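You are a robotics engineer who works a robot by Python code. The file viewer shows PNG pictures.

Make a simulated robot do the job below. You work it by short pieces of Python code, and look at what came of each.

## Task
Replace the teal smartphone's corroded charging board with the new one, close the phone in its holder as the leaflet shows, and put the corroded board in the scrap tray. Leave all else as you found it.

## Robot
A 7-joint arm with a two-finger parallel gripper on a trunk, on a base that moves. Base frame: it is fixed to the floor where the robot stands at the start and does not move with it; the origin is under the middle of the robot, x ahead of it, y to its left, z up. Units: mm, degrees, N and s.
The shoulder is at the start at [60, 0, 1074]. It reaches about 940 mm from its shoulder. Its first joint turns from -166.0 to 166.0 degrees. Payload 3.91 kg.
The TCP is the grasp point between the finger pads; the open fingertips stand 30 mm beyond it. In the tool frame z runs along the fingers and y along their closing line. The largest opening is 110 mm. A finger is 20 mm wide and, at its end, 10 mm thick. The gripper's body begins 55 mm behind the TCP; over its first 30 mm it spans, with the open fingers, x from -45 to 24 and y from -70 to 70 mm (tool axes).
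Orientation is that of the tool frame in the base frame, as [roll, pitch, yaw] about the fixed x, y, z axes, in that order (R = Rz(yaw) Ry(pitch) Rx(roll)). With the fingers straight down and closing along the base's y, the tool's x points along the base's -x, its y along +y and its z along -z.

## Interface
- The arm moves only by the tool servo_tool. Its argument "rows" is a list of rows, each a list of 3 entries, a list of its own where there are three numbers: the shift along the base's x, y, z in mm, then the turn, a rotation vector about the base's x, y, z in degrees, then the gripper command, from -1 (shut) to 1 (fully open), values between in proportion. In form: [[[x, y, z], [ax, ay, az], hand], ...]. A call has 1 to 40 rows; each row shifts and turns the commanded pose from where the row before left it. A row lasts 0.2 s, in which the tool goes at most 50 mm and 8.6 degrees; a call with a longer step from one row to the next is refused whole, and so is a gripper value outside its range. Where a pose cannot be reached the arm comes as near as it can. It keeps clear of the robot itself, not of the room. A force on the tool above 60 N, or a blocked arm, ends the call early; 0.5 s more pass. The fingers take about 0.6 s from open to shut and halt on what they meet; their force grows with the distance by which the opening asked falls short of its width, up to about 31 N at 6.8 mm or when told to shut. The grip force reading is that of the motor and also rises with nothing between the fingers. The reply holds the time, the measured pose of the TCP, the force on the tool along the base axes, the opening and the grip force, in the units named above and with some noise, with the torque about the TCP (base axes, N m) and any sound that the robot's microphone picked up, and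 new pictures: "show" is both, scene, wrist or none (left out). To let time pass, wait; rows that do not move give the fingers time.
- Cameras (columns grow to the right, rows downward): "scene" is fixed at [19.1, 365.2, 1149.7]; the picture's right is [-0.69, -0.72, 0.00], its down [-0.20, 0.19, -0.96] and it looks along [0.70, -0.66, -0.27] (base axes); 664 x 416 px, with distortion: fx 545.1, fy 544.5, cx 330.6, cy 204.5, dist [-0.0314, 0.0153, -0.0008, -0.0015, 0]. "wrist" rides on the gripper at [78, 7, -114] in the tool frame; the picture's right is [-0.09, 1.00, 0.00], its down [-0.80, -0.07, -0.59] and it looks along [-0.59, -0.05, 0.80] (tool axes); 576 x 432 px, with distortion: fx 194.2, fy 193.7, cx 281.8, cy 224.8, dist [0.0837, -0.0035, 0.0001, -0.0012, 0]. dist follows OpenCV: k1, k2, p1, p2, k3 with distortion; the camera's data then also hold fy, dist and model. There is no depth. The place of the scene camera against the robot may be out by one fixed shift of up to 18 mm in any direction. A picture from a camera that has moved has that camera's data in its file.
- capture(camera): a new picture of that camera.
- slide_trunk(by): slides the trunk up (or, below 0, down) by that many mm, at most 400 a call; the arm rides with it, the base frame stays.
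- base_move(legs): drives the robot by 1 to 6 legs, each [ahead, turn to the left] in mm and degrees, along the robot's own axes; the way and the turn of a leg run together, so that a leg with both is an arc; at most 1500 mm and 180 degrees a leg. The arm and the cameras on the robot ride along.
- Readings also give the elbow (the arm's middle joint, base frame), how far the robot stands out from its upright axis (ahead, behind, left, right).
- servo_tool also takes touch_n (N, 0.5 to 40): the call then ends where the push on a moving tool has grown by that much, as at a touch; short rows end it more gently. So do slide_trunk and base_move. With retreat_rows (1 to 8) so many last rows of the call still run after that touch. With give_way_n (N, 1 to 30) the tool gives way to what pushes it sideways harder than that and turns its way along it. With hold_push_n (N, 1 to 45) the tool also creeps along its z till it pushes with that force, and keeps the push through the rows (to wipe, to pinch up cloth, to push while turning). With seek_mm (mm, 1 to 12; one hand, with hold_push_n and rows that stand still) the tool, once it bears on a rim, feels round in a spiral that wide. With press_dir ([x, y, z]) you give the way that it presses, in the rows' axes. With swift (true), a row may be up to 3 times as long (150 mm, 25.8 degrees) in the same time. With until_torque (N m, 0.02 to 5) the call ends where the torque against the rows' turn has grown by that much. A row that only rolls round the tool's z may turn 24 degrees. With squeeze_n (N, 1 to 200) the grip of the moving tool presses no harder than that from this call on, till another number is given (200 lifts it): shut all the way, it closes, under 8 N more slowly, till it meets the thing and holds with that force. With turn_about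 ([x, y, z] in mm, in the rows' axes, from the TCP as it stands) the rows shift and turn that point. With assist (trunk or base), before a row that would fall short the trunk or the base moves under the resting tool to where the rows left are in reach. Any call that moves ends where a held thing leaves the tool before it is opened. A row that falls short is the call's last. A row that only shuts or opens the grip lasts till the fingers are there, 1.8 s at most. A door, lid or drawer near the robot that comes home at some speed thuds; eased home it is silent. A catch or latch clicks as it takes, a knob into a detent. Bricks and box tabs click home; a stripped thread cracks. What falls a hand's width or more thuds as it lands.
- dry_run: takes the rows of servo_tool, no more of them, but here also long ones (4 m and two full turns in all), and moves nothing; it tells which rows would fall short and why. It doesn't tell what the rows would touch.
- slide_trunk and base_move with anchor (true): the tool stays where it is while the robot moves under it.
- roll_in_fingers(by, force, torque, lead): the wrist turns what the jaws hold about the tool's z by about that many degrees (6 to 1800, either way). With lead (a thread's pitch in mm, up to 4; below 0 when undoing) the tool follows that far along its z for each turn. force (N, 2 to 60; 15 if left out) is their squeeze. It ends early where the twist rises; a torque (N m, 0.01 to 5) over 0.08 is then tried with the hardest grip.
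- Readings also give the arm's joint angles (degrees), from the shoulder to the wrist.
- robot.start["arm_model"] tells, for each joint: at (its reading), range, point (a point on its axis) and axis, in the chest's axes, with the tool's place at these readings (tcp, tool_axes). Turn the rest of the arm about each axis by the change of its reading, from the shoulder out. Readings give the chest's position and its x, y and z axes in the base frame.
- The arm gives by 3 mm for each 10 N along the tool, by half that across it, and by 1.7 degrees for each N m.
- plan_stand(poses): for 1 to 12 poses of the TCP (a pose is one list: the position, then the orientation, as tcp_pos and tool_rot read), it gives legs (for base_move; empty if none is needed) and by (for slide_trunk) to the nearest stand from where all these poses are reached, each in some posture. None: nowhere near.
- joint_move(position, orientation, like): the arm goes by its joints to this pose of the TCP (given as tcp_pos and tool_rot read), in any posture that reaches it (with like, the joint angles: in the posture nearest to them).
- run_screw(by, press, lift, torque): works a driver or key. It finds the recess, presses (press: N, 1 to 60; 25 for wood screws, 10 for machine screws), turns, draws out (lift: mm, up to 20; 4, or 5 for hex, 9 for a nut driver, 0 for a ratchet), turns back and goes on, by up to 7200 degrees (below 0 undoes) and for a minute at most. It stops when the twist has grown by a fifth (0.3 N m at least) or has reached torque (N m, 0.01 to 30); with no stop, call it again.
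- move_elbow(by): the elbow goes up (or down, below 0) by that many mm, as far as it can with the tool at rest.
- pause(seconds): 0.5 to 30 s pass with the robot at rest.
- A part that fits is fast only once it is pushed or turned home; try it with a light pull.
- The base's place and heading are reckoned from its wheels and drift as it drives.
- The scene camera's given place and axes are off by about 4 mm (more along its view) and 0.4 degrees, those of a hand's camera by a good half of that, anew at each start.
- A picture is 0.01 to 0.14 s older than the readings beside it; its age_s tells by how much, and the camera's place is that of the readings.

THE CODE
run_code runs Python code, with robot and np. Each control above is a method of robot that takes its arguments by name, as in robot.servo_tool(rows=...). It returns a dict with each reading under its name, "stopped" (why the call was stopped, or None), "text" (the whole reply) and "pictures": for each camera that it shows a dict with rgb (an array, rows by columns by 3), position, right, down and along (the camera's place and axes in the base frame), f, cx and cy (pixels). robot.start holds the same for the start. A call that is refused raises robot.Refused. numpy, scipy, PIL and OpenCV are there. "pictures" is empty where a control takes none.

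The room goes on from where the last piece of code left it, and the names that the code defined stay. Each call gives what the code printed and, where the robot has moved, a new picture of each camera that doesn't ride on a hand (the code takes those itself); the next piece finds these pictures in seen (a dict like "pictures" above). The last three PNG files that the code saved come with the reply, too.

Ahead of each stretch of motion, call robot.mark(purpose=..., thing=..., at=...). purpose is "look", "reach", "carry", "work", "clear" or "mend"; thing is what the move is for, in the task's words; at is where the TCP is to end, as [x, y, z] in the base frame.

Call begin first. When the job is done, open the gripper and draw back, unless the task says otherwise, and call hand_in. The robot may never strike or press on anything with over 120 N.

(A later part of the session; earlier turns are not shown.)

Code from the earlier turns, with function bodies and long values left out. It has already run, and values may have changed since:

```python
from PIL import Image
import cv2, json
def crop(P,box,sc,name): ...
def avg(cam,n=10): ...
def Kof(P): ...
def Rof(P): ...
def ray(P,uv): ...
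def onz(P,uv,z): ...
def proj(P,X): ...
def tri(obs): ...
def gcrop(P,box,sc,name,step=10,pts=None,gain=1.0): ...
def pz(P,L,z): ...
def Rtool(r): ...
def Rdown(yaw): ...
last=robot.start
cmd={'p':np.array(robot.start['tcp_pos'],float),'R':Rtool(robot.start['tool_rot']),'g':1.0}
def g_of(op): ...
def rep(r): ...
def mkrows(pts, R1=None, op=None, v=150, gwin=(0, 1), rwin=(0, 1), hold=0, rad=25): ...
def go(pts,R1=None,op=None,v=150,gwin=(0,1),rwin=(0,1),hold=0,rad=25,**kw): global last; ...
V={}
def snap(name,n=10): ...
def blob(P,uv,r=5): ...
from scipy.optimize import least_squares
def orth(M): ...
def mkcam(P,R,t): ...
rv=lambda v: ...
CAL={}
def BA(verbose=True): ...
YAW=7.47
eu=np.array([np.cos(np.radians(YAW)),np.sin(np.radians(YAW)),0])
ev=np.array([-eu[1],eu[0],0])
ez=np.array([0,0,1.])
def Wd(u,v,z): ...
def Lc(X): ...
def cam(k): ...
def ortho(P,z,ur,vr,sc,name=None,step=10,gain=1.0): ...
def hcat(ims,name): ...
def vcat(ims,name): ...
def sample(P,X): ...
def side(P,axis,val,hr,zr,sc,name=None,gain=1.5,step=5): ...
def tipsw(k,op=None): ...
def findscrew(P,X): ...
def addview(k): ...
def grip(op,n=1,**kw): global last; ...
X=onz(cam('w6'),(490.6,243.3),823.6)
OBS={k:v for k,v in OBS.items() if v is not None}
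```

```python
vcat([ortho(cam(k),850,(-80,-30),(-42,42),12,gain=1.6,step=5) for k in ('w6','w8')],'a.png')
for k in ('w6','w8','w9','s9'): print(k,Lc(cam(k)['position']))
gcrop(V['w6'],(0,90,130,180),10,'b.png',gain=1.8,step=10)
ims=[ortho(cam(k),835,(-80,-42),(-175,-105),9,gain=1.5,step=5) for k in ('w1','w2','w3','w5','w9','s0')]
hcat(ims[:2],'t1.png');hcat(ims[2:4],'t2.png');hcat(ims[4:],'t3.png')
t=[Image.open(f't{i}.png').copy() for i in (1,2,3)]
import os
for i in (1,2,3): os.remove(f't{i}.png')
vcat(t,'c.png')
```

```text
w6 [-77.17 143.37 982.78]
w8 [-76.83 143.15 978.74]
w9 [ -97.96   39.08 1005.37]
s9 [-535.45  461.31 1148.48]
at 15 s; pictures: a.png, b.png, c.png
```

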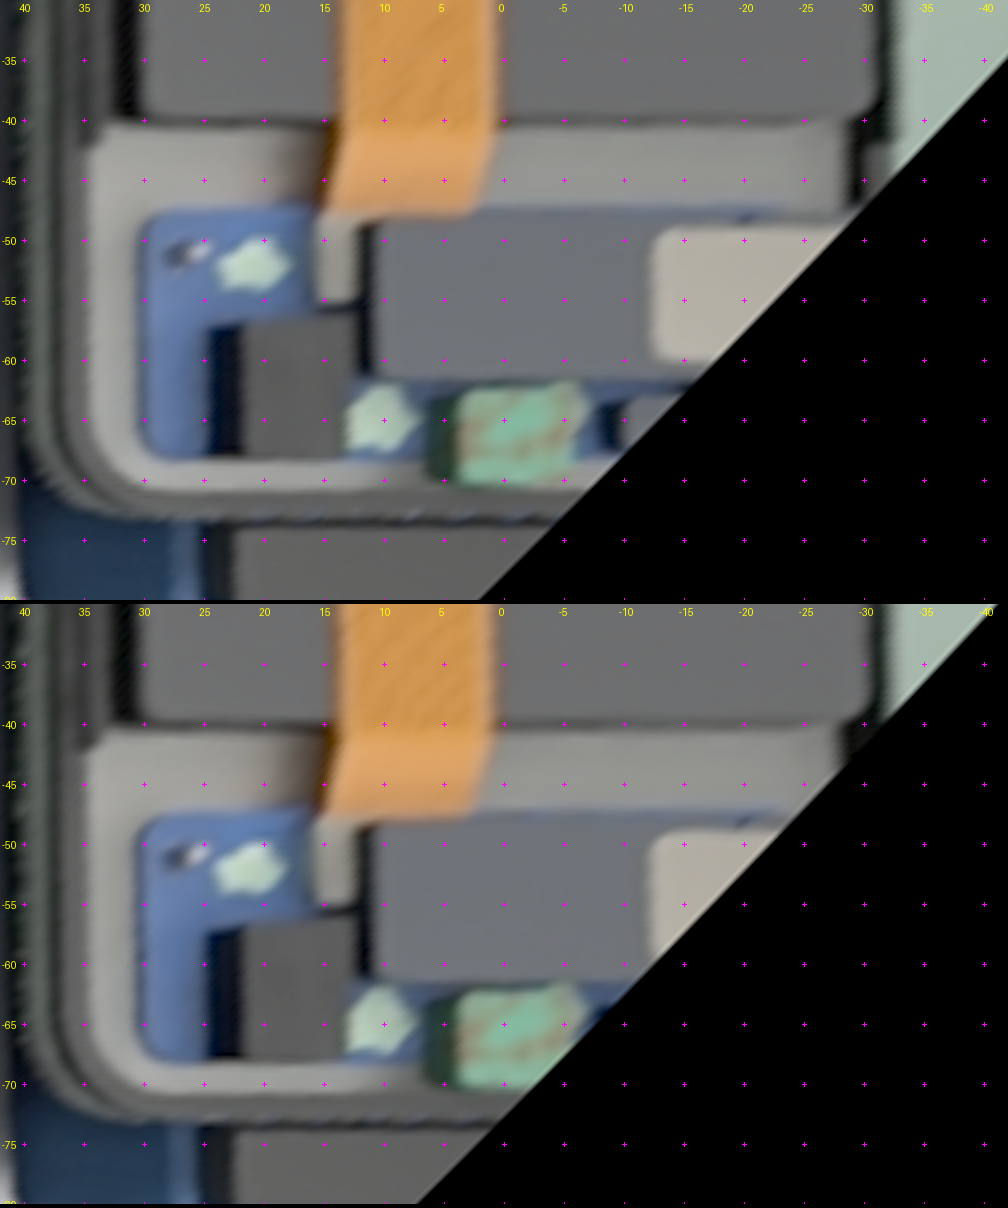

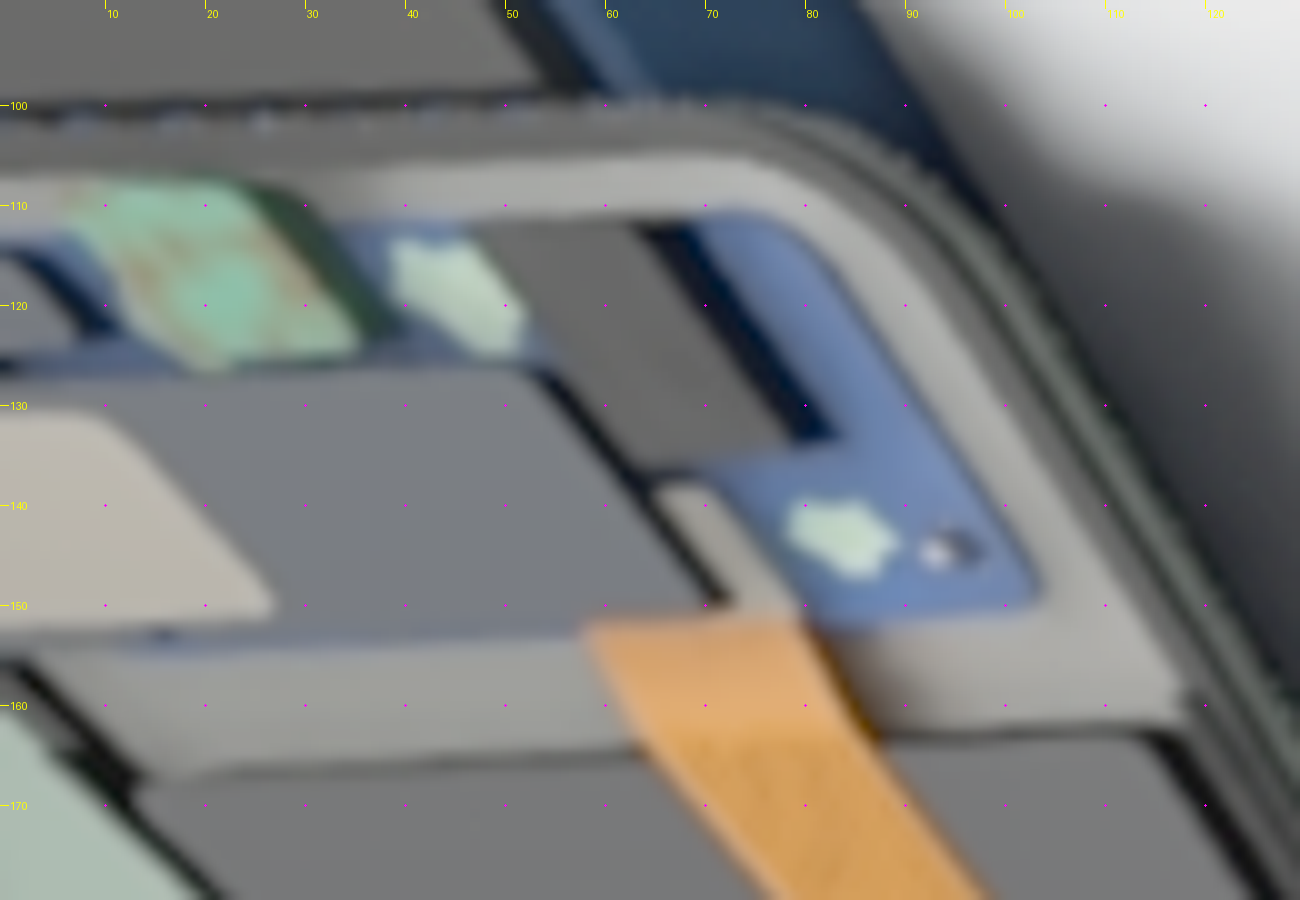

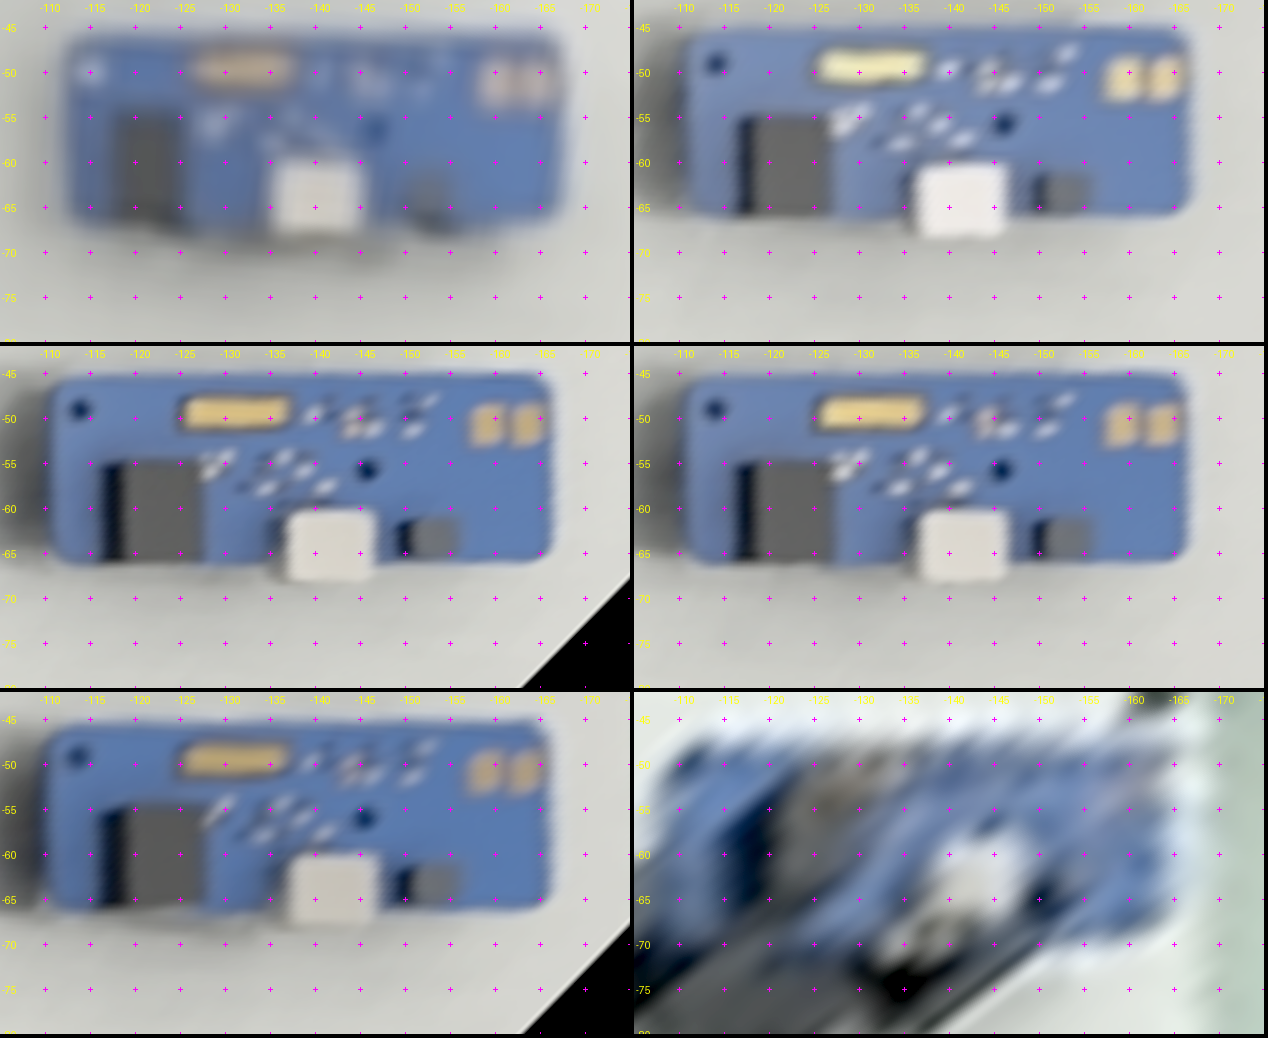

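```python
def loc(k,verbose=True):
    P=V[k]; Rn=P['cmd']['R'].as_matrix(); pn=P['cmd']['p']
    CAL['C'].pop(k,None)
    for it in range(2):
        C=cam(k); ob={n:findscrew(C,X) for n,X in CAL['L'].items() if n[0] in 'hnr'}; ob={n:u for n,u in ob.items() if u is not None}
        def mk(x): R=rv(x[:3])@Rn; p=pn+x[3:]; return R,p,mkcam(P,CAL['Rc']@R.T,p+R@CAL['tc'])
        def res(x): return np.r_[x[:3]/.2,x[3:]/1.2,((proj(mk(x)[2],[CAL['L'][n] for n in ob])-np.array(list(ob.values())))/.15).ravel() if ob else []]
        s=least_squares(res,np.zeros(6),loss='soft_l1'); R,p,C=mk(s.x); CAL['C'][k]=C; CAL['T'][k]=(R,p)
    for n,u in ob.items(): OBS[k,n]=u
    if verbose: print(k,list(ob),'tcp',Lc(p),'tip',Lc(p+R@[0,0,30]),'cmd',Lc(pn),'drot',s.x[:3],'cost',round(s.cost,1))
    return p
cmd['p']=cmd['p']-0.5*ez
Rm=Rdown(YAW-90)
ps=Wd(-58,-20,880)
print(robot.dry_run(rows=mkrows([ps+6*ez],Rm,28)[0])['text'])
robot.mark(purpose='reach',thing="speaker over the charging board",at=ps.tolist())
go([Wd(-56,-17,892),ps+6*ez],Rm,op=28,v=60,hold=1,rad=6,rwin=(0,.92))
snap('w10',16); V['s10']=avg('scene',10); loc('w10')
gcrop(V['w10'],(0,0,576,300),2.4,'a.png',step=50,gain=1.3,pts=proj(cam('w10'),list(CAL['L'].values())))
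ortho(cam('w10'),852,(-90,-25),(-45,42),12,'b.png',gain=1.6,step=5)
gcrop(V['s10'],(230,255,310,310),16,'c.png',gain=1.8,step=5,pts=proj(cam('s10'),tipsw('w10',29)))
```

```text
every row is in reach
t 19.1 tcp [552.6, -51.6, 884.0] rot [180.0, 0.0, 97.5] F [-0.6, 0.3, -0.1] T [-0.03, -0.01, 0.0] open 28.5 gf 0.0 stopped None
   | joints allow a turn about the tool's z of: [150.0, -300.0]
   aim [553.06 -50.83 886.  ] err [-0.46 -0.77 -2.  ] rerr [ 0.   -0.    0.03]
w10 ['hFL', 'hNL'] tcp [-59.24 -21.14 884.83] tip [-59.28 -21.16 854.83] cmd [-58. -20. 886.] drot [-0.06  0.08 -0.07] cost 1.4
at 19 s; pictures: scene, a.png, b.png, c.png
```

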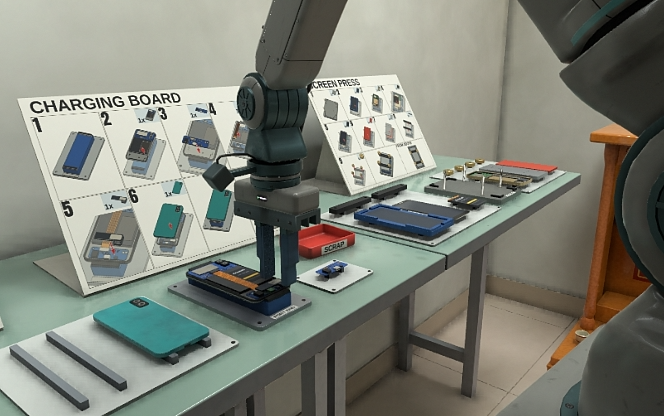

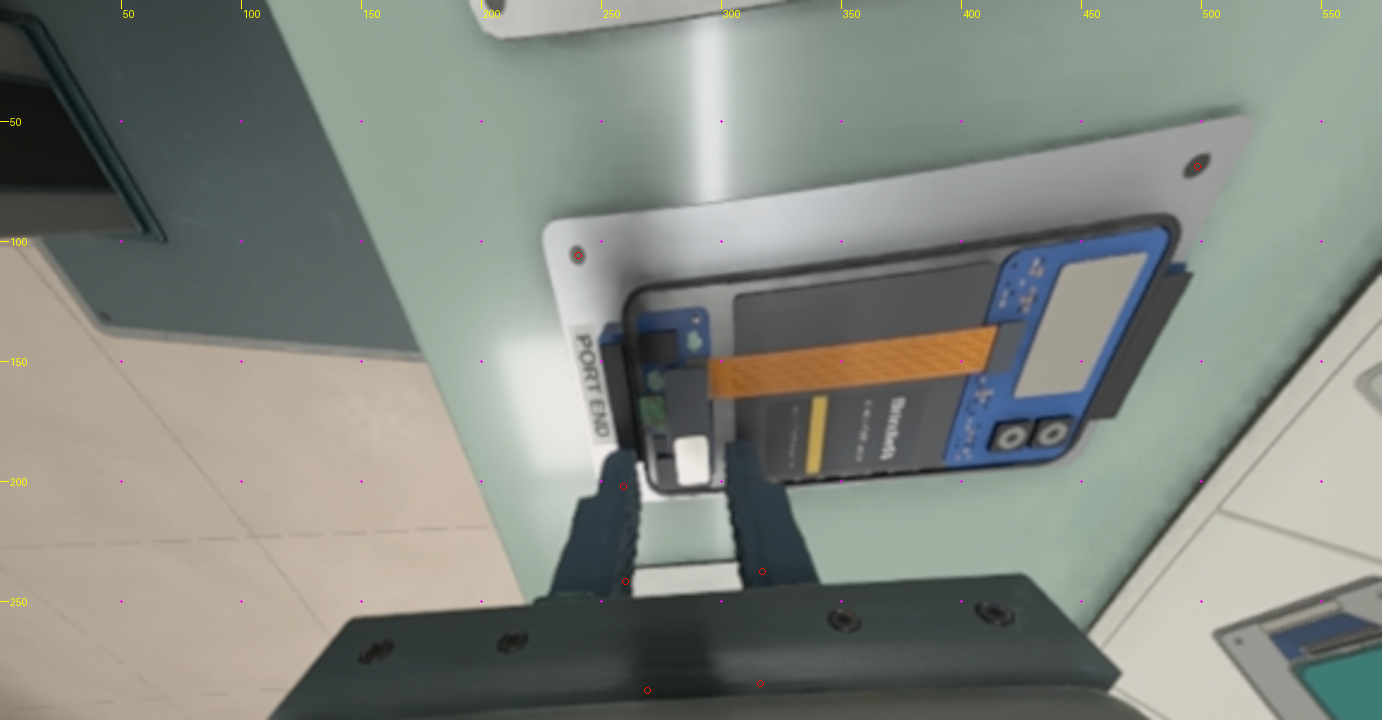

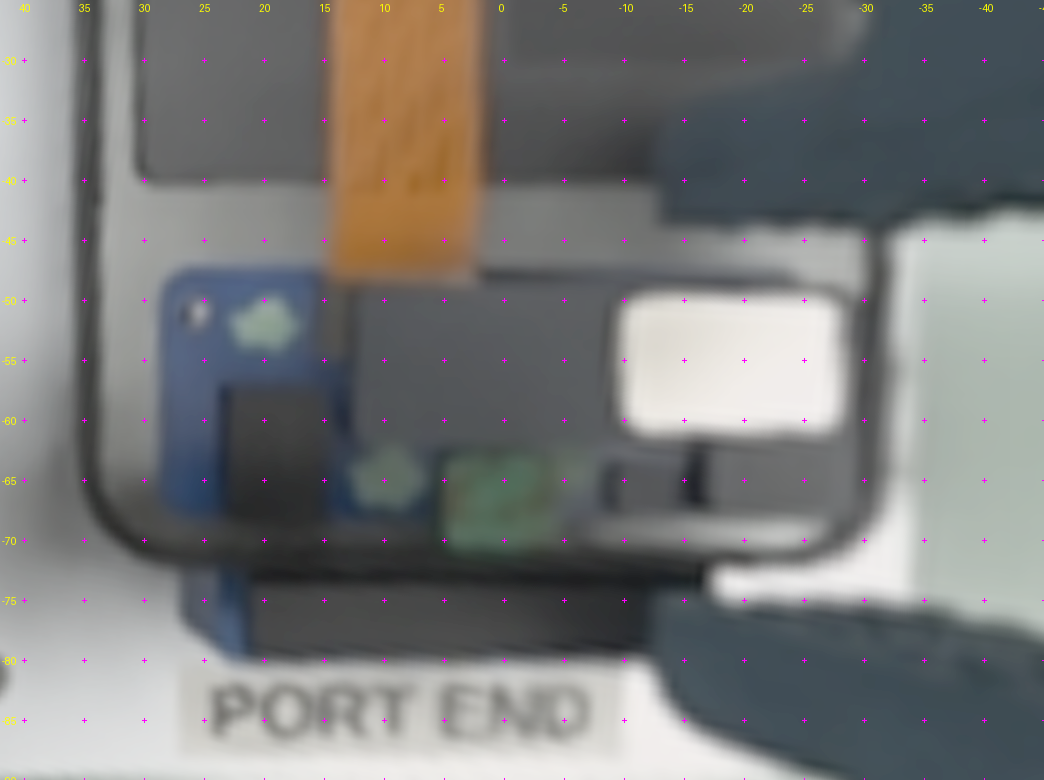

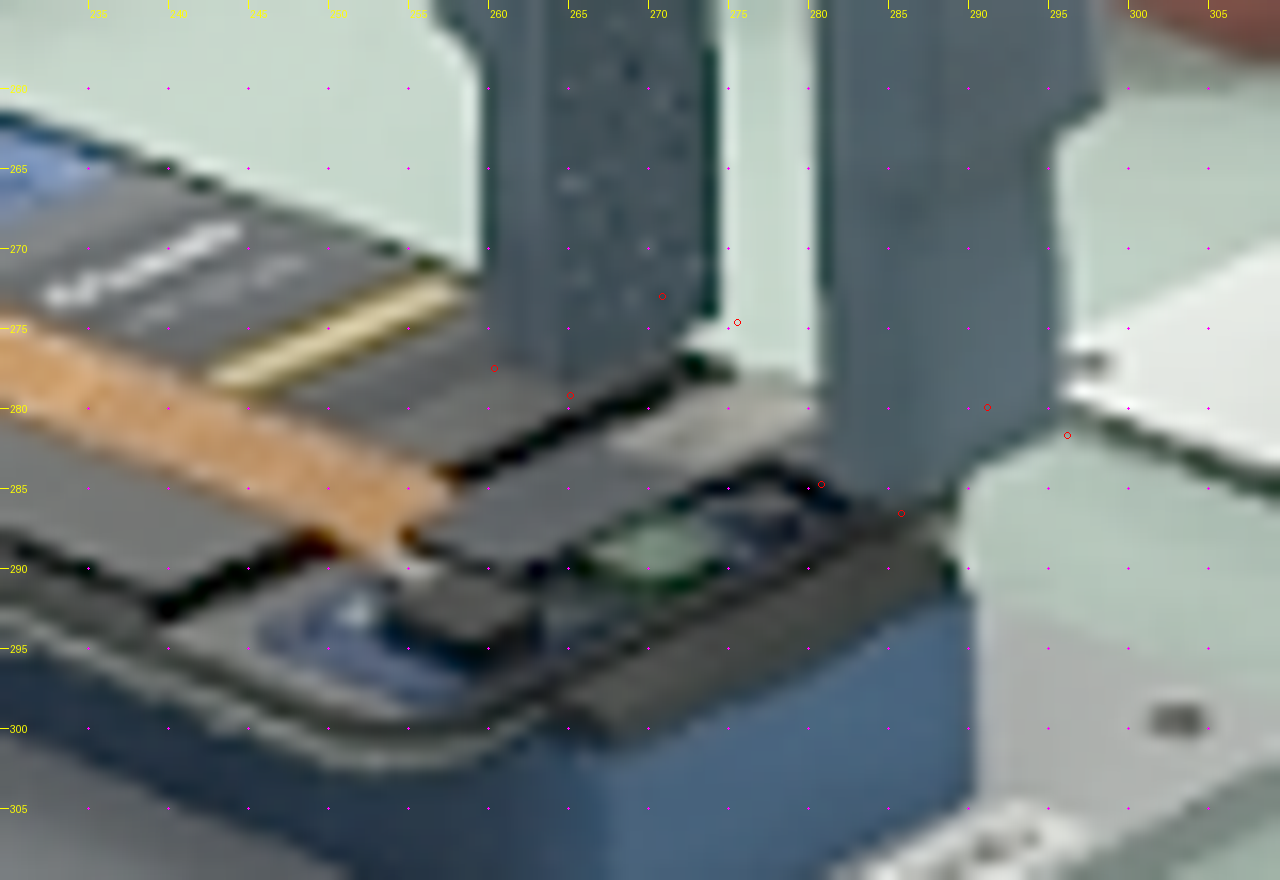

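```python
TEMPL={}
def patch(P,X,h):
    s=np.arange(-h,h+.01,.2); A,B=np.meshgrid(s,s,indexing='ij')
    return sample(P,X+A[...,None]*eu+B[...,None]*ev).astype(np.float32)
def addlm(n,k,uvz,h=4):
    X=Wd(*uvz); CAL['L'][n]=X; TEMPL[n]=(k,proj(cam(k),X)[0],h); OBS[k,n]=TEMPL[n][1]
def findlm(P,n,X,thr=.9):
    if n not in TEMPL: return findscrew(P,X)
    uv=proj(P,X)[0]
    if not(10<uv[0]<P['rgb'].shape[1]-10 and 10<uv[1]<P['rgb'].shape[0]-10): return None
    k,uv0,h=TEMPL[n]; T=patch(cam(k),onz(cam(k),uv0,X[2]),h); g=patch(P,X,h+3)
    m=cv2.matchTemplate(g,T,cv2.TM_CCOEFF_NORMED); i,j=np.unravel_index(m.argmax(),m.shape)
    if m[i,j]<thr or i in(0,m.shape[0]-1) or j in (0,m.shape[1]-1): return None
    di=.5*(m[i-1,j]-m[i+1,j])/(m[i-1,j]-2*m[i,j]+m[i+1,j]); dj=.5*(m[i,j-1]-m[i,j+1])/(m[i,j-1]-2*m[i,j]+m[i,j+1])
    return proj(P,X+(-3+(i+di)*.2)*eu+(-3+(j+dj)*.2)*ev)[0]
def loc(k,verbose=True,skip=()):
    P=V[k]; Rn=P['cmd']['R'].as_matrix(); pn=P['cmd']['p']
    CAL['C'].pop(k,None)
    for it in range(2):
        C=cam(k); ob={n:findlm(C,n,X) for n,X in CAL['L'].items() if n not in skip}; ob={n:u for n,u in ob.items() if u is not None}
        def mk(x): R=rv(x[:3])@Rn; p=pn+x[3:]; return R,p,mkcam(P,CAL['Rc']@R.T,p+R@CAL['tc'])
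        def res(x): return np.r_[x[:3]/.2,x[3:]/1.2,((proj(mk(x)[2],[CAL['L'][n] for n in ob])-np.array(list(ob.values())))/.15).ravel() if ob else []]
        while True:
            s=least_squares(res,np.zeros(6),loss='soft_l1'); e=np.linalg.norm(s.fun[6:].reshape(-1,2),axis=1)*.15
            if len(e) and e.max()>.8: ob.pop(list(ob)[e.argmax()])
            else: break
        R,p,C=mk(s.x); CAL['C'][k]=C; CAL['T'][k]=(R,p)
    for key in [q for q in OBS if q[0]==k]: del OBS[key]
    for n,u in ob.items(): OBS[k,n]=u
    if verbose: print(k,list(ob),'\n  tcp',Lc(p),'tip',Lc(p+R@[0,0,30]),'cmd',Lc(pn),'read',Lc(P['tcp']),'drot',s.x[:3],'cost',round(s.cost,1))
    return p
addlm('pY1','w10',(-12.5,-2.5,849.8),3.6); addlm('pY2','w10',(-12.5,-26.5,849.8),3.4); addlm('pT','w10',(12,-12,849.8),5)
addlm('pL1','w10',(49.5,-21,852)); addlm('pL2','w10',(61.5,-21,852))
addlm('pS1','w10',(47,26,850)); addlm('pS2','w10',(65,26,850),3); addlm('pS3','w10',(47,-7,850))
addlm('pP1','w9',(-87,12,825.6),3.6); addlm('pP2','w9',(-87,-12,825.6),3.6)
for k in ('w2','w3','w5','w6','w7','w8','w9','w10'): loc(k,skip=[n for n in TEMPL if n[1]!='P'] if k in('w2','w3','w5') else ())
BA()
for n in TEMPL: print(n,Lc(CAL['L'][n]))
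loc('w10')
```

```text
w2 ['hFL', 'hNL', 'hNR', 'nFL', 'nFR', 'nNL', 'nNR', 'rFL', 'rFR', 'rNR', 'pP1', 'pP2'] 
  tcp [ -0.63   2.61 935.32] tip [ -0.7    2.62 905.32] cmd [ -0.64   2.57 935.  ] read [ -1.22   2.04 934.7 ] drot [0.   0.13 0.05] cost 1.6
w3 ['hNL', 'hNR', 'nFL', 'nFR', 'nNL', 'rNR', 'pP1', 'pP2'] 
  tcp [  0.25   0.37 879.44] tip [  0.24   0.44 849.44] cmd [  0.3  -0.  878.6] read [ -0.91   0.48 880.1 ] drot [0.12 0.03 0.22] cost 3.4
w5 ['hNL', 'hNR', 'nFL', 'nFR', 'nNL', 'rFL', 'rNR', 'pP1', 'pP2'] 
  tcp [  0.64  -0.19 892.9 ] tip [  0.61  -0.19 862.9 ] cmd [  0.3  -0.  892.6] read [ -0.3  -0.2 893.4] drot [-0.01  0.05 -0.21] cost 1.7
w6 ['hNL', 'rNR', 'rX', 'pY1', 'pY2', 'pT', 'pL1', 'pL2', 'pS3', 'pP1'] 
  tcp [ -0.46 137.98 868.06] tip [ -0.31 137.97 838.06] cmd [  0.3 138.4 868.6] read [ -0.7  136.71 868.4 ] drot [ 0.02 -0.3  -0.05] cost 7.9
w7 ['hNL', 'rNR', 'rX', 'pY1', 'pY2', 'pT', 'pL1', 'pL2', 'pS3', 'pP1'] 
  tcp [  0.17 138.43 864.43] tip [  0.42 138.4  834.43] cmd [  0.3 138.4 865.3] read [  0.6  138.16 865.6 ] drot [ 0.01 -0.47 -0.02] cost 8.1
w8 ['hNL', 'rNR', 'rX', 'pY1', 'pY2', 'pT', 'pL1', 'pL2', 'pS3', 'pP1'] 
  tcp [ -0.3  138.03 864.14] tip [  0.05 137.98 834.14] cmd [  0.3 138.4 863.8] read [  0.13 137.71 865.3 ] drot [ 0.   -0.68  0.09] cost 10.5
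w9 ['hNL', 'hNR', 'nFL', 'nFR', 'nNL', 'rFL', 'rNR', 'pY1', 'pP1', 'pP2'] 
  tcp [-20.65  34.02 891.08] tip [-20.49  34.01 861.08] cmd [-20.  35. 892.] read [-21.7   32.76 891.  ] drot [ 0.03 -0.31 -0.1 ] cost 8.3
w10 ['hFL', 'hNL', 'pY1', 'pY2', 'pT', 'pL1', 'pL2', 'pS1', 'pS2', 'pS3'] 
  tcp [-59.24 -21.14 884.83] tip [-59.28 -21.16 854.83] cmd [-58. -20. 886.] read [-58.56 -20.7  884.  ] drot [-0.06  0.08 -0.07] cost 1.4
code10:44: RuntimeWarning: invalid value encountered in sqrt
  sd=np.sqrt(np.diag(np.linalg.inv(s.jac.T@s.jac)))
cost 32.43057180015774 166
wrist [ 0.07  0.19 -0.12 -0.87 -1.57  0.06] [0.07 0.11 0.1  0.43 0.29 0.49]
scene [-0.01 -0.03  0.1  -2.55 -1.62 -1.03] [0.09 0.11 0.13 1.63 1.57 1.69] gap 2.7859367384959324
w0 [ 0.01  0.03 -0.09 -0.09 -0.27 -0.05]
w1 [-0.01  0.    0.08  0.51  0.58 -0.13]
w10 [-0.06  0.09  0.01 -0.41 -0.86 -0.64]
w2 [-0.    0.09  0.05 -0.09  0.26  0.39]
w3 [0.11 0.05 0.23 0.02 0.53 0.85]
w5 [-0.01  0.03 -0.2   0.41  0.02  0.36]
w6 [ 0.01  0.12 -0.06 -0.24 -0.12 -0.14]
w7 [ 0.   -0.03 -0.04  0.34  0.4  -0.45]
w8 [-0.   -0.18  0.06 -0.03 -0.02  0.79]
w9 [ 0.06 -0.2  -0.09 -0.29 -0.98 -0.91]
hFL [688.59  28.71 825.91] [0.55 0.38 0.55] maxres 0.1
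hNL [517.88   6.22 825.92] [0.38 0.32 0.54] maxres 0.31
hNR [528.75 -75.21 825.91] [0.41 0.34 0.55] maxres 0.1
nFL [ 595.67 -122.11  823.72] [0.46 0.38 0.56] maxres 0.6
nFR [ 607.27 -209.64  823.72] [0.57 0.5  0.56] maxres 0.26
nNL [ 528.11 -130.93  823.71] [0.46 0.39 0.56] maxres 0.21
nNR [ 539.65 -218.51  823.68] [0.56 0.51 0.56] maxres 0.17
pL1 [660.84 -37.73 851.43] [0.67 0.57 0.79] maxres 0.09
pL2 [672.91 -36.19 851.29] [0.73 0.58 0.82] maxres 0.06
pP1 [520.59 -22.81 825.76] [0.39 0.32 0.55] maxres 0.12
pP2 [523.71 -46.47 825.69] [0.39 0.35 1.02] maxres 0.07
pS1 [639.06  10.82 868.1 ] [nan nan nan] maxres 0.0
pS2 [798.28  -4.09 692.07] [nan nan nan] maxres 0.0
pS3 [656.36 -24.07 849.59] [0.63 0.5  0.77] maxres 0.08
pT [622.04 -33.5  849.85] [0.51 0.49 0.71] maxres 0.11
pY1 [596.32 -27.1  850.34] [0.42 0.37 0.61] maxres 0.23
pY2 [599.76 -51.05 849.96] [0.47 0.55 0.69] maxres 0.13
rFL [663.45 281.83 823.7 ] [0.72 0.87 0.57] maxres 0.07
rFR [690.27  79.76 823.7 ] [0.61 0.45 0.56] maxres 0.02
rNR [503.38  55.02 823.67] [0.39 0.35 0.56] maxres 0.31
rX [646.14 326.65 823.7 ] [0.94 1.18 0.57] maxres 0.03
pY1 [-12.02  -2.1  850.34]
pY2 [-11.72 -26.29 849.96]
pT [ 12.65 -11.79 849.85]
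pL1 [ 50.57 -21.02 851.43]
pL2 [ 62.73 -21.06 851.29]
pS1 [ 35.29  29.95 868.1 ]
pS2 [191.22  -5.54 692.07]
pS3 [ 47.9   -6.89 849.59]
pP1 [-86.55  12.01 825.76]
pP2 [-86.54 -11.86 825.69]
w10 ['hFL', 'hNL', 'pL1', 'pL2', 'pS1', 'pS2', 'pS3', 'pT', 'pY1', 'pY2'] 
  tcp [-58.52 -20.8  885.36] tip [-58.57 -20.84 855.36] cmd [-58. -20. 886.] read [-58.56 -20.7  884.  ] drot [-0.07  0.09  0.01] cost 1.2
at 19 s; pictures: none, as the robot has not moved
```

```python
for n in ('pS1','pS2'): CAL['L'][n]=onz(cam('w10'),TEMPL[n][1],849.6)
L=CAL['L']; O=(L['hFL']+L['hNR'])/2; O[2]=0
for a,b in [('hNL','hNR'),('hFL','hNL'),('nNL','nNR'),('nFL','nFR'),('rFR','rNR'),('rFL','rFR')]:
    d=L[a]-L[b]; print(a,b,np.linalg.norm(d).round(2),np.degrees(np.arctan2(d[1],d[0])).round(2))
print(O)
def look(k,sync=False,n=12,skip=()):
    snap('w%d'%k,n); V['s%d'%k]=avg('scene',8); p=loc('w%d'%k,skip=skip)
    if sync: cmd['p']=p.copy()
    return p
cmd['p']=loc('w10').copy()
go([Wd(-58,-20.3,883),Wd(-58,-20.3,879.0)],v=6,hold=2,touch_n=2.5,rad=1)
look(11,sync=True)
ortho(cam('w11'),851,(-90,-25),(-45,42),12,'b.png',gain=1.6,step=5)
gcrop(V['s11'],(230,255,310,310),16,'c.png',gain=1.8,step=5)
```

```text
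hNL hNR 82.16 97.6
hFL hNL 172.18 7.5
nNL nNR 88.34 97.51
nFL nFR 88.29 97.55
rFR rNR 188.52 7.54
rFL rFR 203.85 97.56
[608.67 -23.25   0.  ]
w10 ['hFL', 'hNL', 'pL1', 'pL2', 'pS1', 'pS2', 'pS3', 'pT', 'pY1', 'pY2'] 
  tcp [-59.23 -20.91 885.37] tip [-59.29 -20.94 855.37] cmd [-58.72 -20.11 886.  ] read [-59.28 -20.82 884.  ] drot [-0.07  0.1   0.01] cost 1.2
t 20.8 tcp [553.5, -50.9, 880.8] rot [180.0, 0.0, 97.6] F [0.0, -0.3, 1.1] T [0.01, 0.01, -0.03] open 28.5 gf 0.0 stopped stopped in row 6: the force on the tool changed by as much as was asked; the commanded pose now lies on the row's line, as far along as the tool got
   | joints allow a turn about the tool's z of: [150.0, -300.0]
   | stopped in row 6: the force on the tool changed by as much as was asked; the commanded pose now lies on the row's line, as far along as the tool got
   aim [553.8  -50.92 879.  ] err [-0.3   0.02  1.8 ] rerr [0.   0.   0.13]
w11 ['hFL', 'hNL', 'pL1', 'pL2', 'pS1', 'pS2', 'pS3', 'pT', 'pY1', 'pY2'] 
  tcp [-57.92 -19.84 880.83] tip [-57.95 -19.85 850.83] cmd [-58.29 -20.24 880.8 ] read [-58.29 -20.24 880.8 ] drot [-0.02  0.06  0.03] cost 3.2
at 21 s; pictures: scene, b.png, c.png
```

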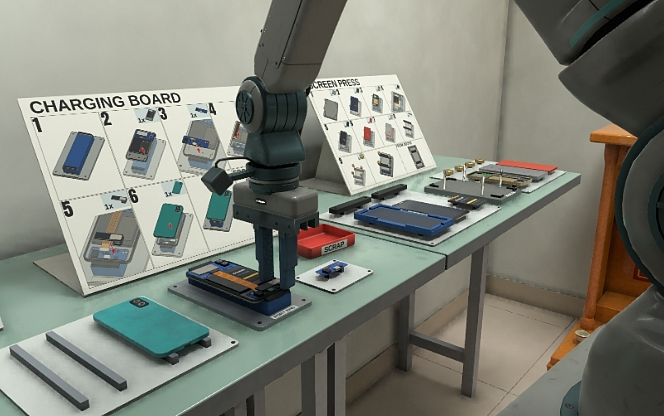

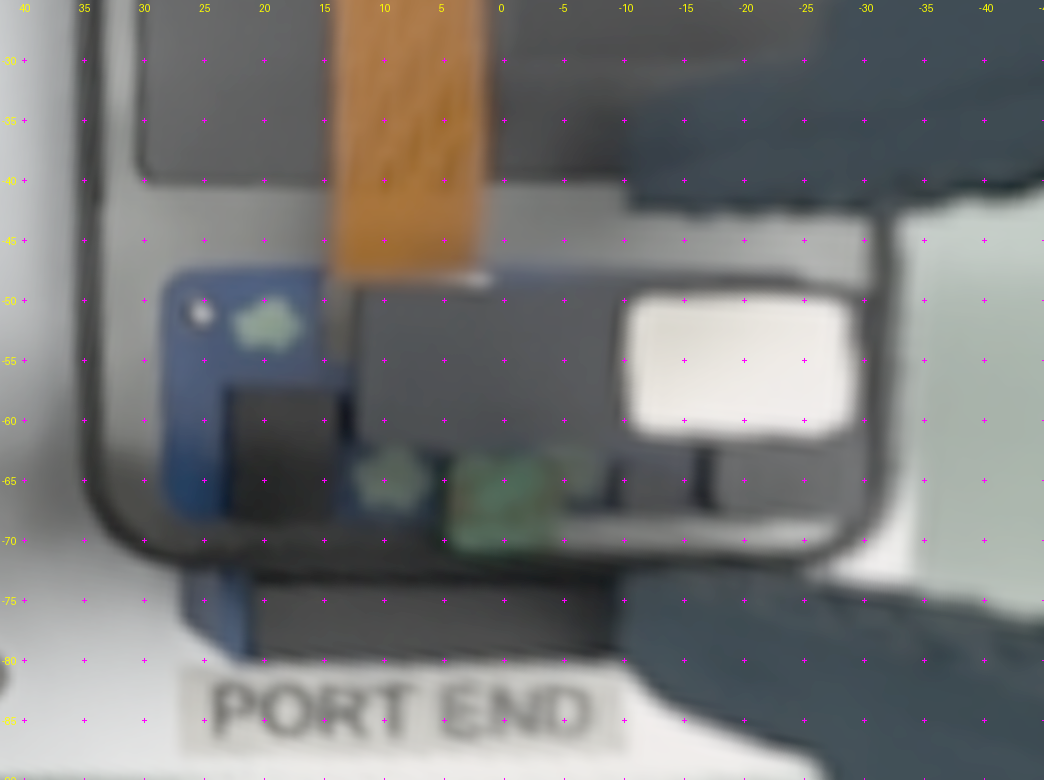

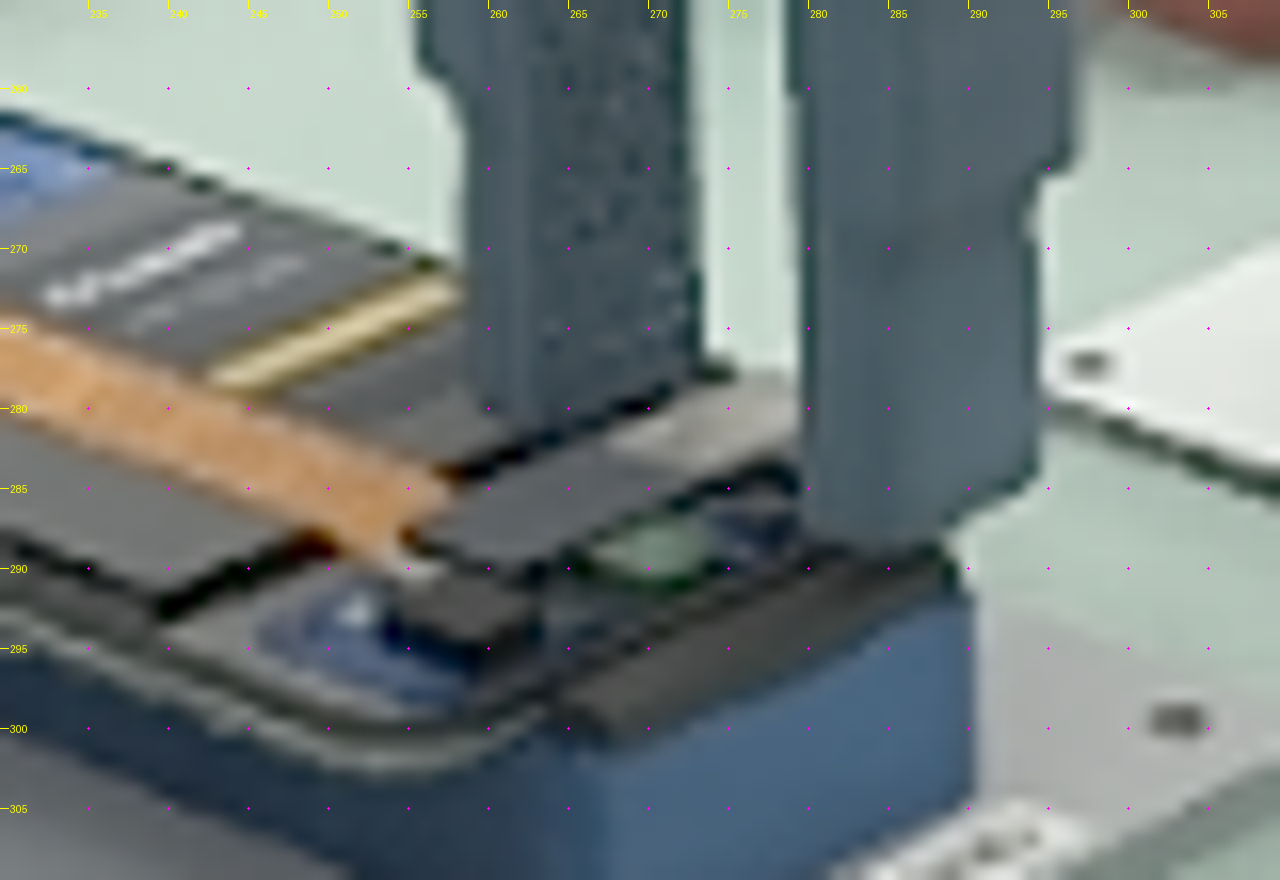

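```python
robot.mark(purpose='work',thing="speaker over the charging board",at=(cmd['p']+12*ez).tolist())
grip(0,3,squeeze_n=20)
p=look(12)
if 17<last['opening']<23:
    go(cmd['p']+12*ez,v=10,hold=2)
    look(13)
    ortho(cam('w13'),851+12,(-90,-25),(-45,42),12,'b.png',gain=1.6,step=5)
    gcrop(V['s13'],(230,255,310,310),16,'c.png',gain=1.8,step=5)
```

```text
t 22.0 tcp [553.2, -51.0, 880.9] rot [-179.9, 0.0, 97.4] F [-0.7, 0.3, -0.2] T [-0.01, 0.0, -0.1] open 19.1 gf 18.3 stopped None
   | mean force: [-0.96, 0.19, 0.34]
   | joints allow a turn about the tool's z of: [150.0, -300.0]
w12 ['hFL', 'hNL', 'pL1', 'pL2', 'pS1', 'pS2', 'pS3', 'pT', 'pY1', 'pY2'] 
  tcp [-58.33 -19.78 881.03] tip [-58.45 -19.82 851.03] cmd [-57.92 -19.84 880.83] read [-58.6 -20.3 880.9] drot [-0.11  0.22 -0.12] cost 4.6
t 23.0 tcp [553.7, -49.4, 888.1] rot [-179.9, 0.1, 97.5] F [-0.2, -0.2, -0.1] T [-0.01, -0.01, 0.01] open 0.0 gf 0.0 stopped stopped in row 4: the held thing left the tool; the commanded pose is now the measured one
   | joints allow a turn about the tool's z of: [150.0, -300.0]
   | stopped in row 4: the held thing left the tool; the commanded pose is now the measured one
   aim [553.82 -50.45 892.83] err [-0.12  1.05 -4.73] rerr [-0.11  0.09  0.03]
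w13 ['hFL', 'hNL', 'hNR', 'pL1', 'pL2', 'pS1', 'pS2', 'pS3', 'pT', 'pY1', 'pY2'] 
  tcp [-57.06 -18.85 888.15] tip [-57.22 -18.89 858.15] cmd [-57.9  -18.78 888.1 ] read [-57.9  -18.78 888.1 ] drot [-0.12  0.29 -0.04] cost 4.6
at 23 s; pictures: scene, b.png, c.png
```

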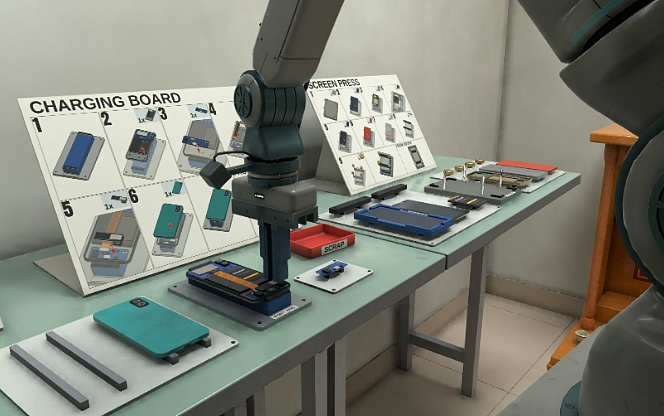

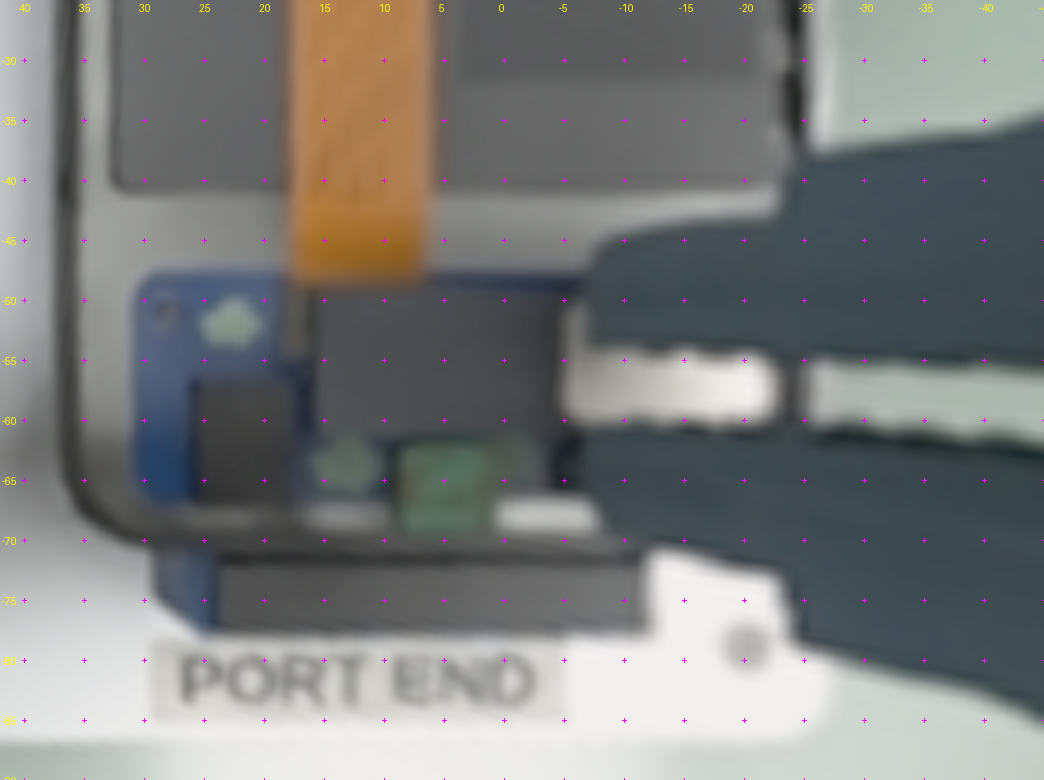

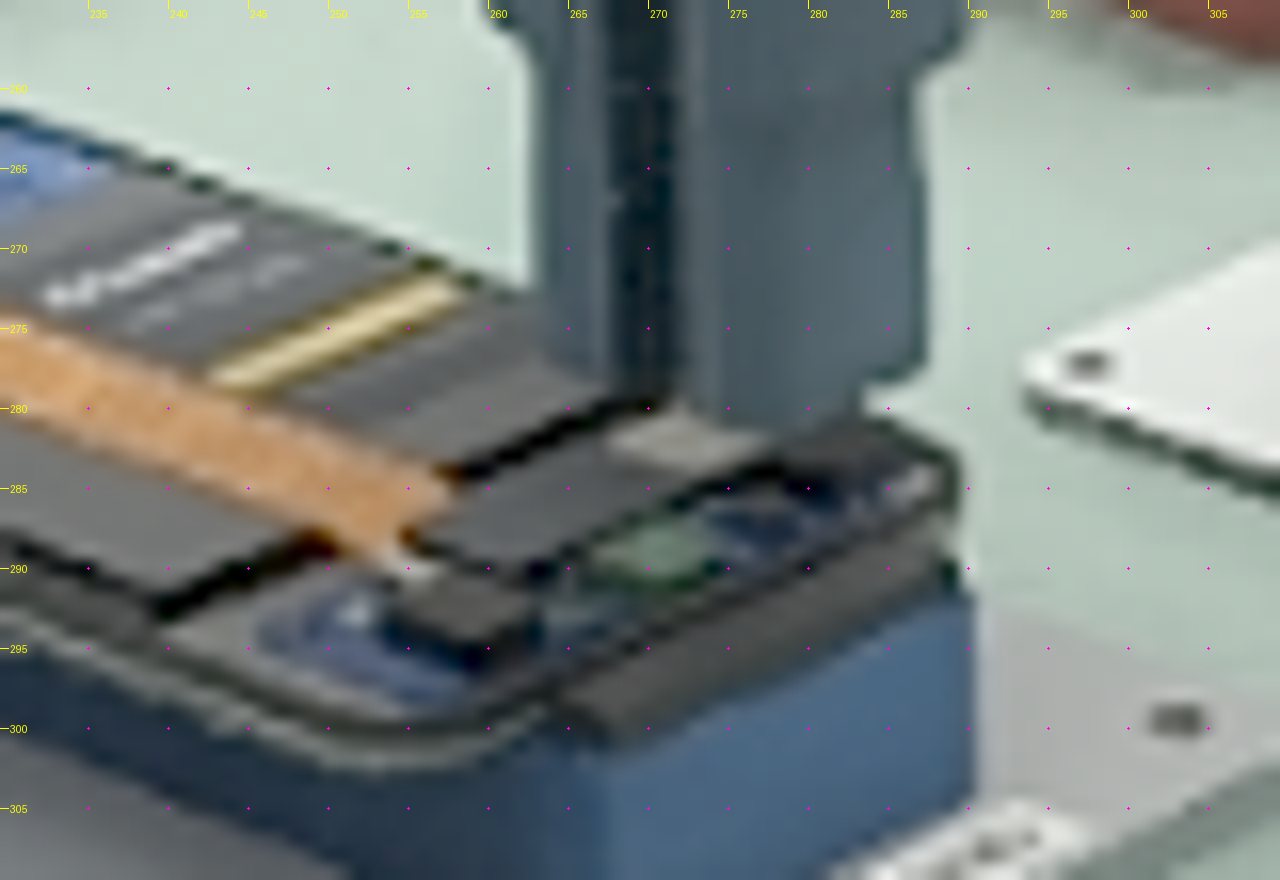

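```python
cmd['p']=CAL['T']['w13'][1].copy()
Sa=dict(cam('s6')); Sa['rgb']=np.mean([V[k]['rgb'] for k in ('s6','s7','s8')],0).round().astype(np.uint8)
ims=[side(Sa,'u',u,(-40,36),(843,857),16,gain=1.8,step=2) for u in (-40.2,-62.2,-68,-73)]
vcat(ims,'a.png')
def prof(P,u,vr,zr=(855,845)):
    zs=np.arange(zr[0],zr[1],-.5);vs=np.arange(vr[0],vr[1],.25);Z,Vv=np.meshgrid(zs,vs,indexing='ij')
    a=sample(P,O+Z[...,None]*ez+u*eu+Vv[...,None]*ev).mean((1,2)); print(u,vr,' '.join('%.1f:%d'%(z-800,c) for z,c in zip(zs,a)))
prof(Sa,-40.2,(16,28));prof(Sa,-40.2,(-26,-12));prof(cam('s11'),-40.2,(-26,-14));prof(cam('s10'),-40.2,(-26,-14));prof(Sa,-68,(-26,-19));prof(Sa,-68.3,(15,22));prof(Sa,-73,(-15,15))
snap('w13b',12); CAL['C']['w13b']=mkcam(V['w13b'],Rof(cam('w13')),cam('w13')['position'])
vcat([ortho(cam('w12'),851,(-80,-35),(-45,42),12,gain=1.8,step=5),ortho(cam('w13b'),858,(-80,-35),(-45,42),12,gain=1.8,step=5)],'b.png')
gcrop(V['s12'],(230,255,310,310),16,'c.png',gain=1.8,step=5,pts=proj(cam('s12'),tipsw('w12',20)))
```

```text
-40.2 (16, 28) 55.0:100 54.5:93 54.0:88 53.5:85 53.0:82 52.5:81 52.0:82 51.5:80 51.0:72 50.5:54 50.0:33 49.5:15 49.0:5 48.5:3 48.0:5 47.5:11 47.0:25 46.5:46 46.0:69 45.5:88
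-40.2 (-26, -12) 55.0:75 54.5:77 54.0:75 53.5:73 53.0:73 52.5:79 52.0:84 51.5:82 51.0:72 50.5:54 50.0:35 49.5:19 49.0:10 48.5:8 48.0:16 47.5:31 47.0:53 46.5:78 46.0:99 45.5:111
-40.2 (-26, -14) 55.0:32 54.5:31 54.0:29 53.5:27 53.0:25 52.5:25 52.0:25 51.5:26 51.0:27 50.5:27 50.0:25 49.5:19 49.0:12 48.5:5 48.0:5 47.5:12 47.0:27 46.5:45 46.0:60 45.5:68
-40.2 (-26, -14) 55.0:28 54.5:28 54.0:27 53.5:28 53.0:30 52.5:33 52.0:35 51.5:35 51.0:31 50.5:23 50.0:13 49.5:5 49.0:0 48.5:0 48.0:4 47.5:13 47.0:28 46.5:45 46.0:60 45.5:68
-68 (-26, -19) 55.0:88 54.5:77 54.0:68 53.5:65 53.0:68 52.5:69 52.0:61 51.5:47 51.0:32 50.5:21 50.0:15 49.5:13 49.0:16 48.5:23 48.0:32 47.5:38 47.0:41 46.5:41 46.0:39 45.5:36
-68.3 (15, 22) 55.0:27 54.5:29 54.0:37 53.5:48 53.0:55 52.5:55 52.0:48 51.5:35 51.0:22 50.5:12 50.0:7 49.5:6 49.0:6 48.5:9 48.0:14 47.5:21 47.0:30 46.5:38 46.0:41 45.5:36
-73 (-15, 15) 55.0:73 54.5:68 54.0:67 53.5:67 53.0:62 52.5:55 52.0:47 51.5:39 51.0:34 50.5:32 50.0:34 49.5:39 49.0:41 48.5:37 48.0:28 47.5:22 47.0:24 46.5:33 46.0:44 45.5:51
at 23 s; pictures: a.png, b.png, c.png
```

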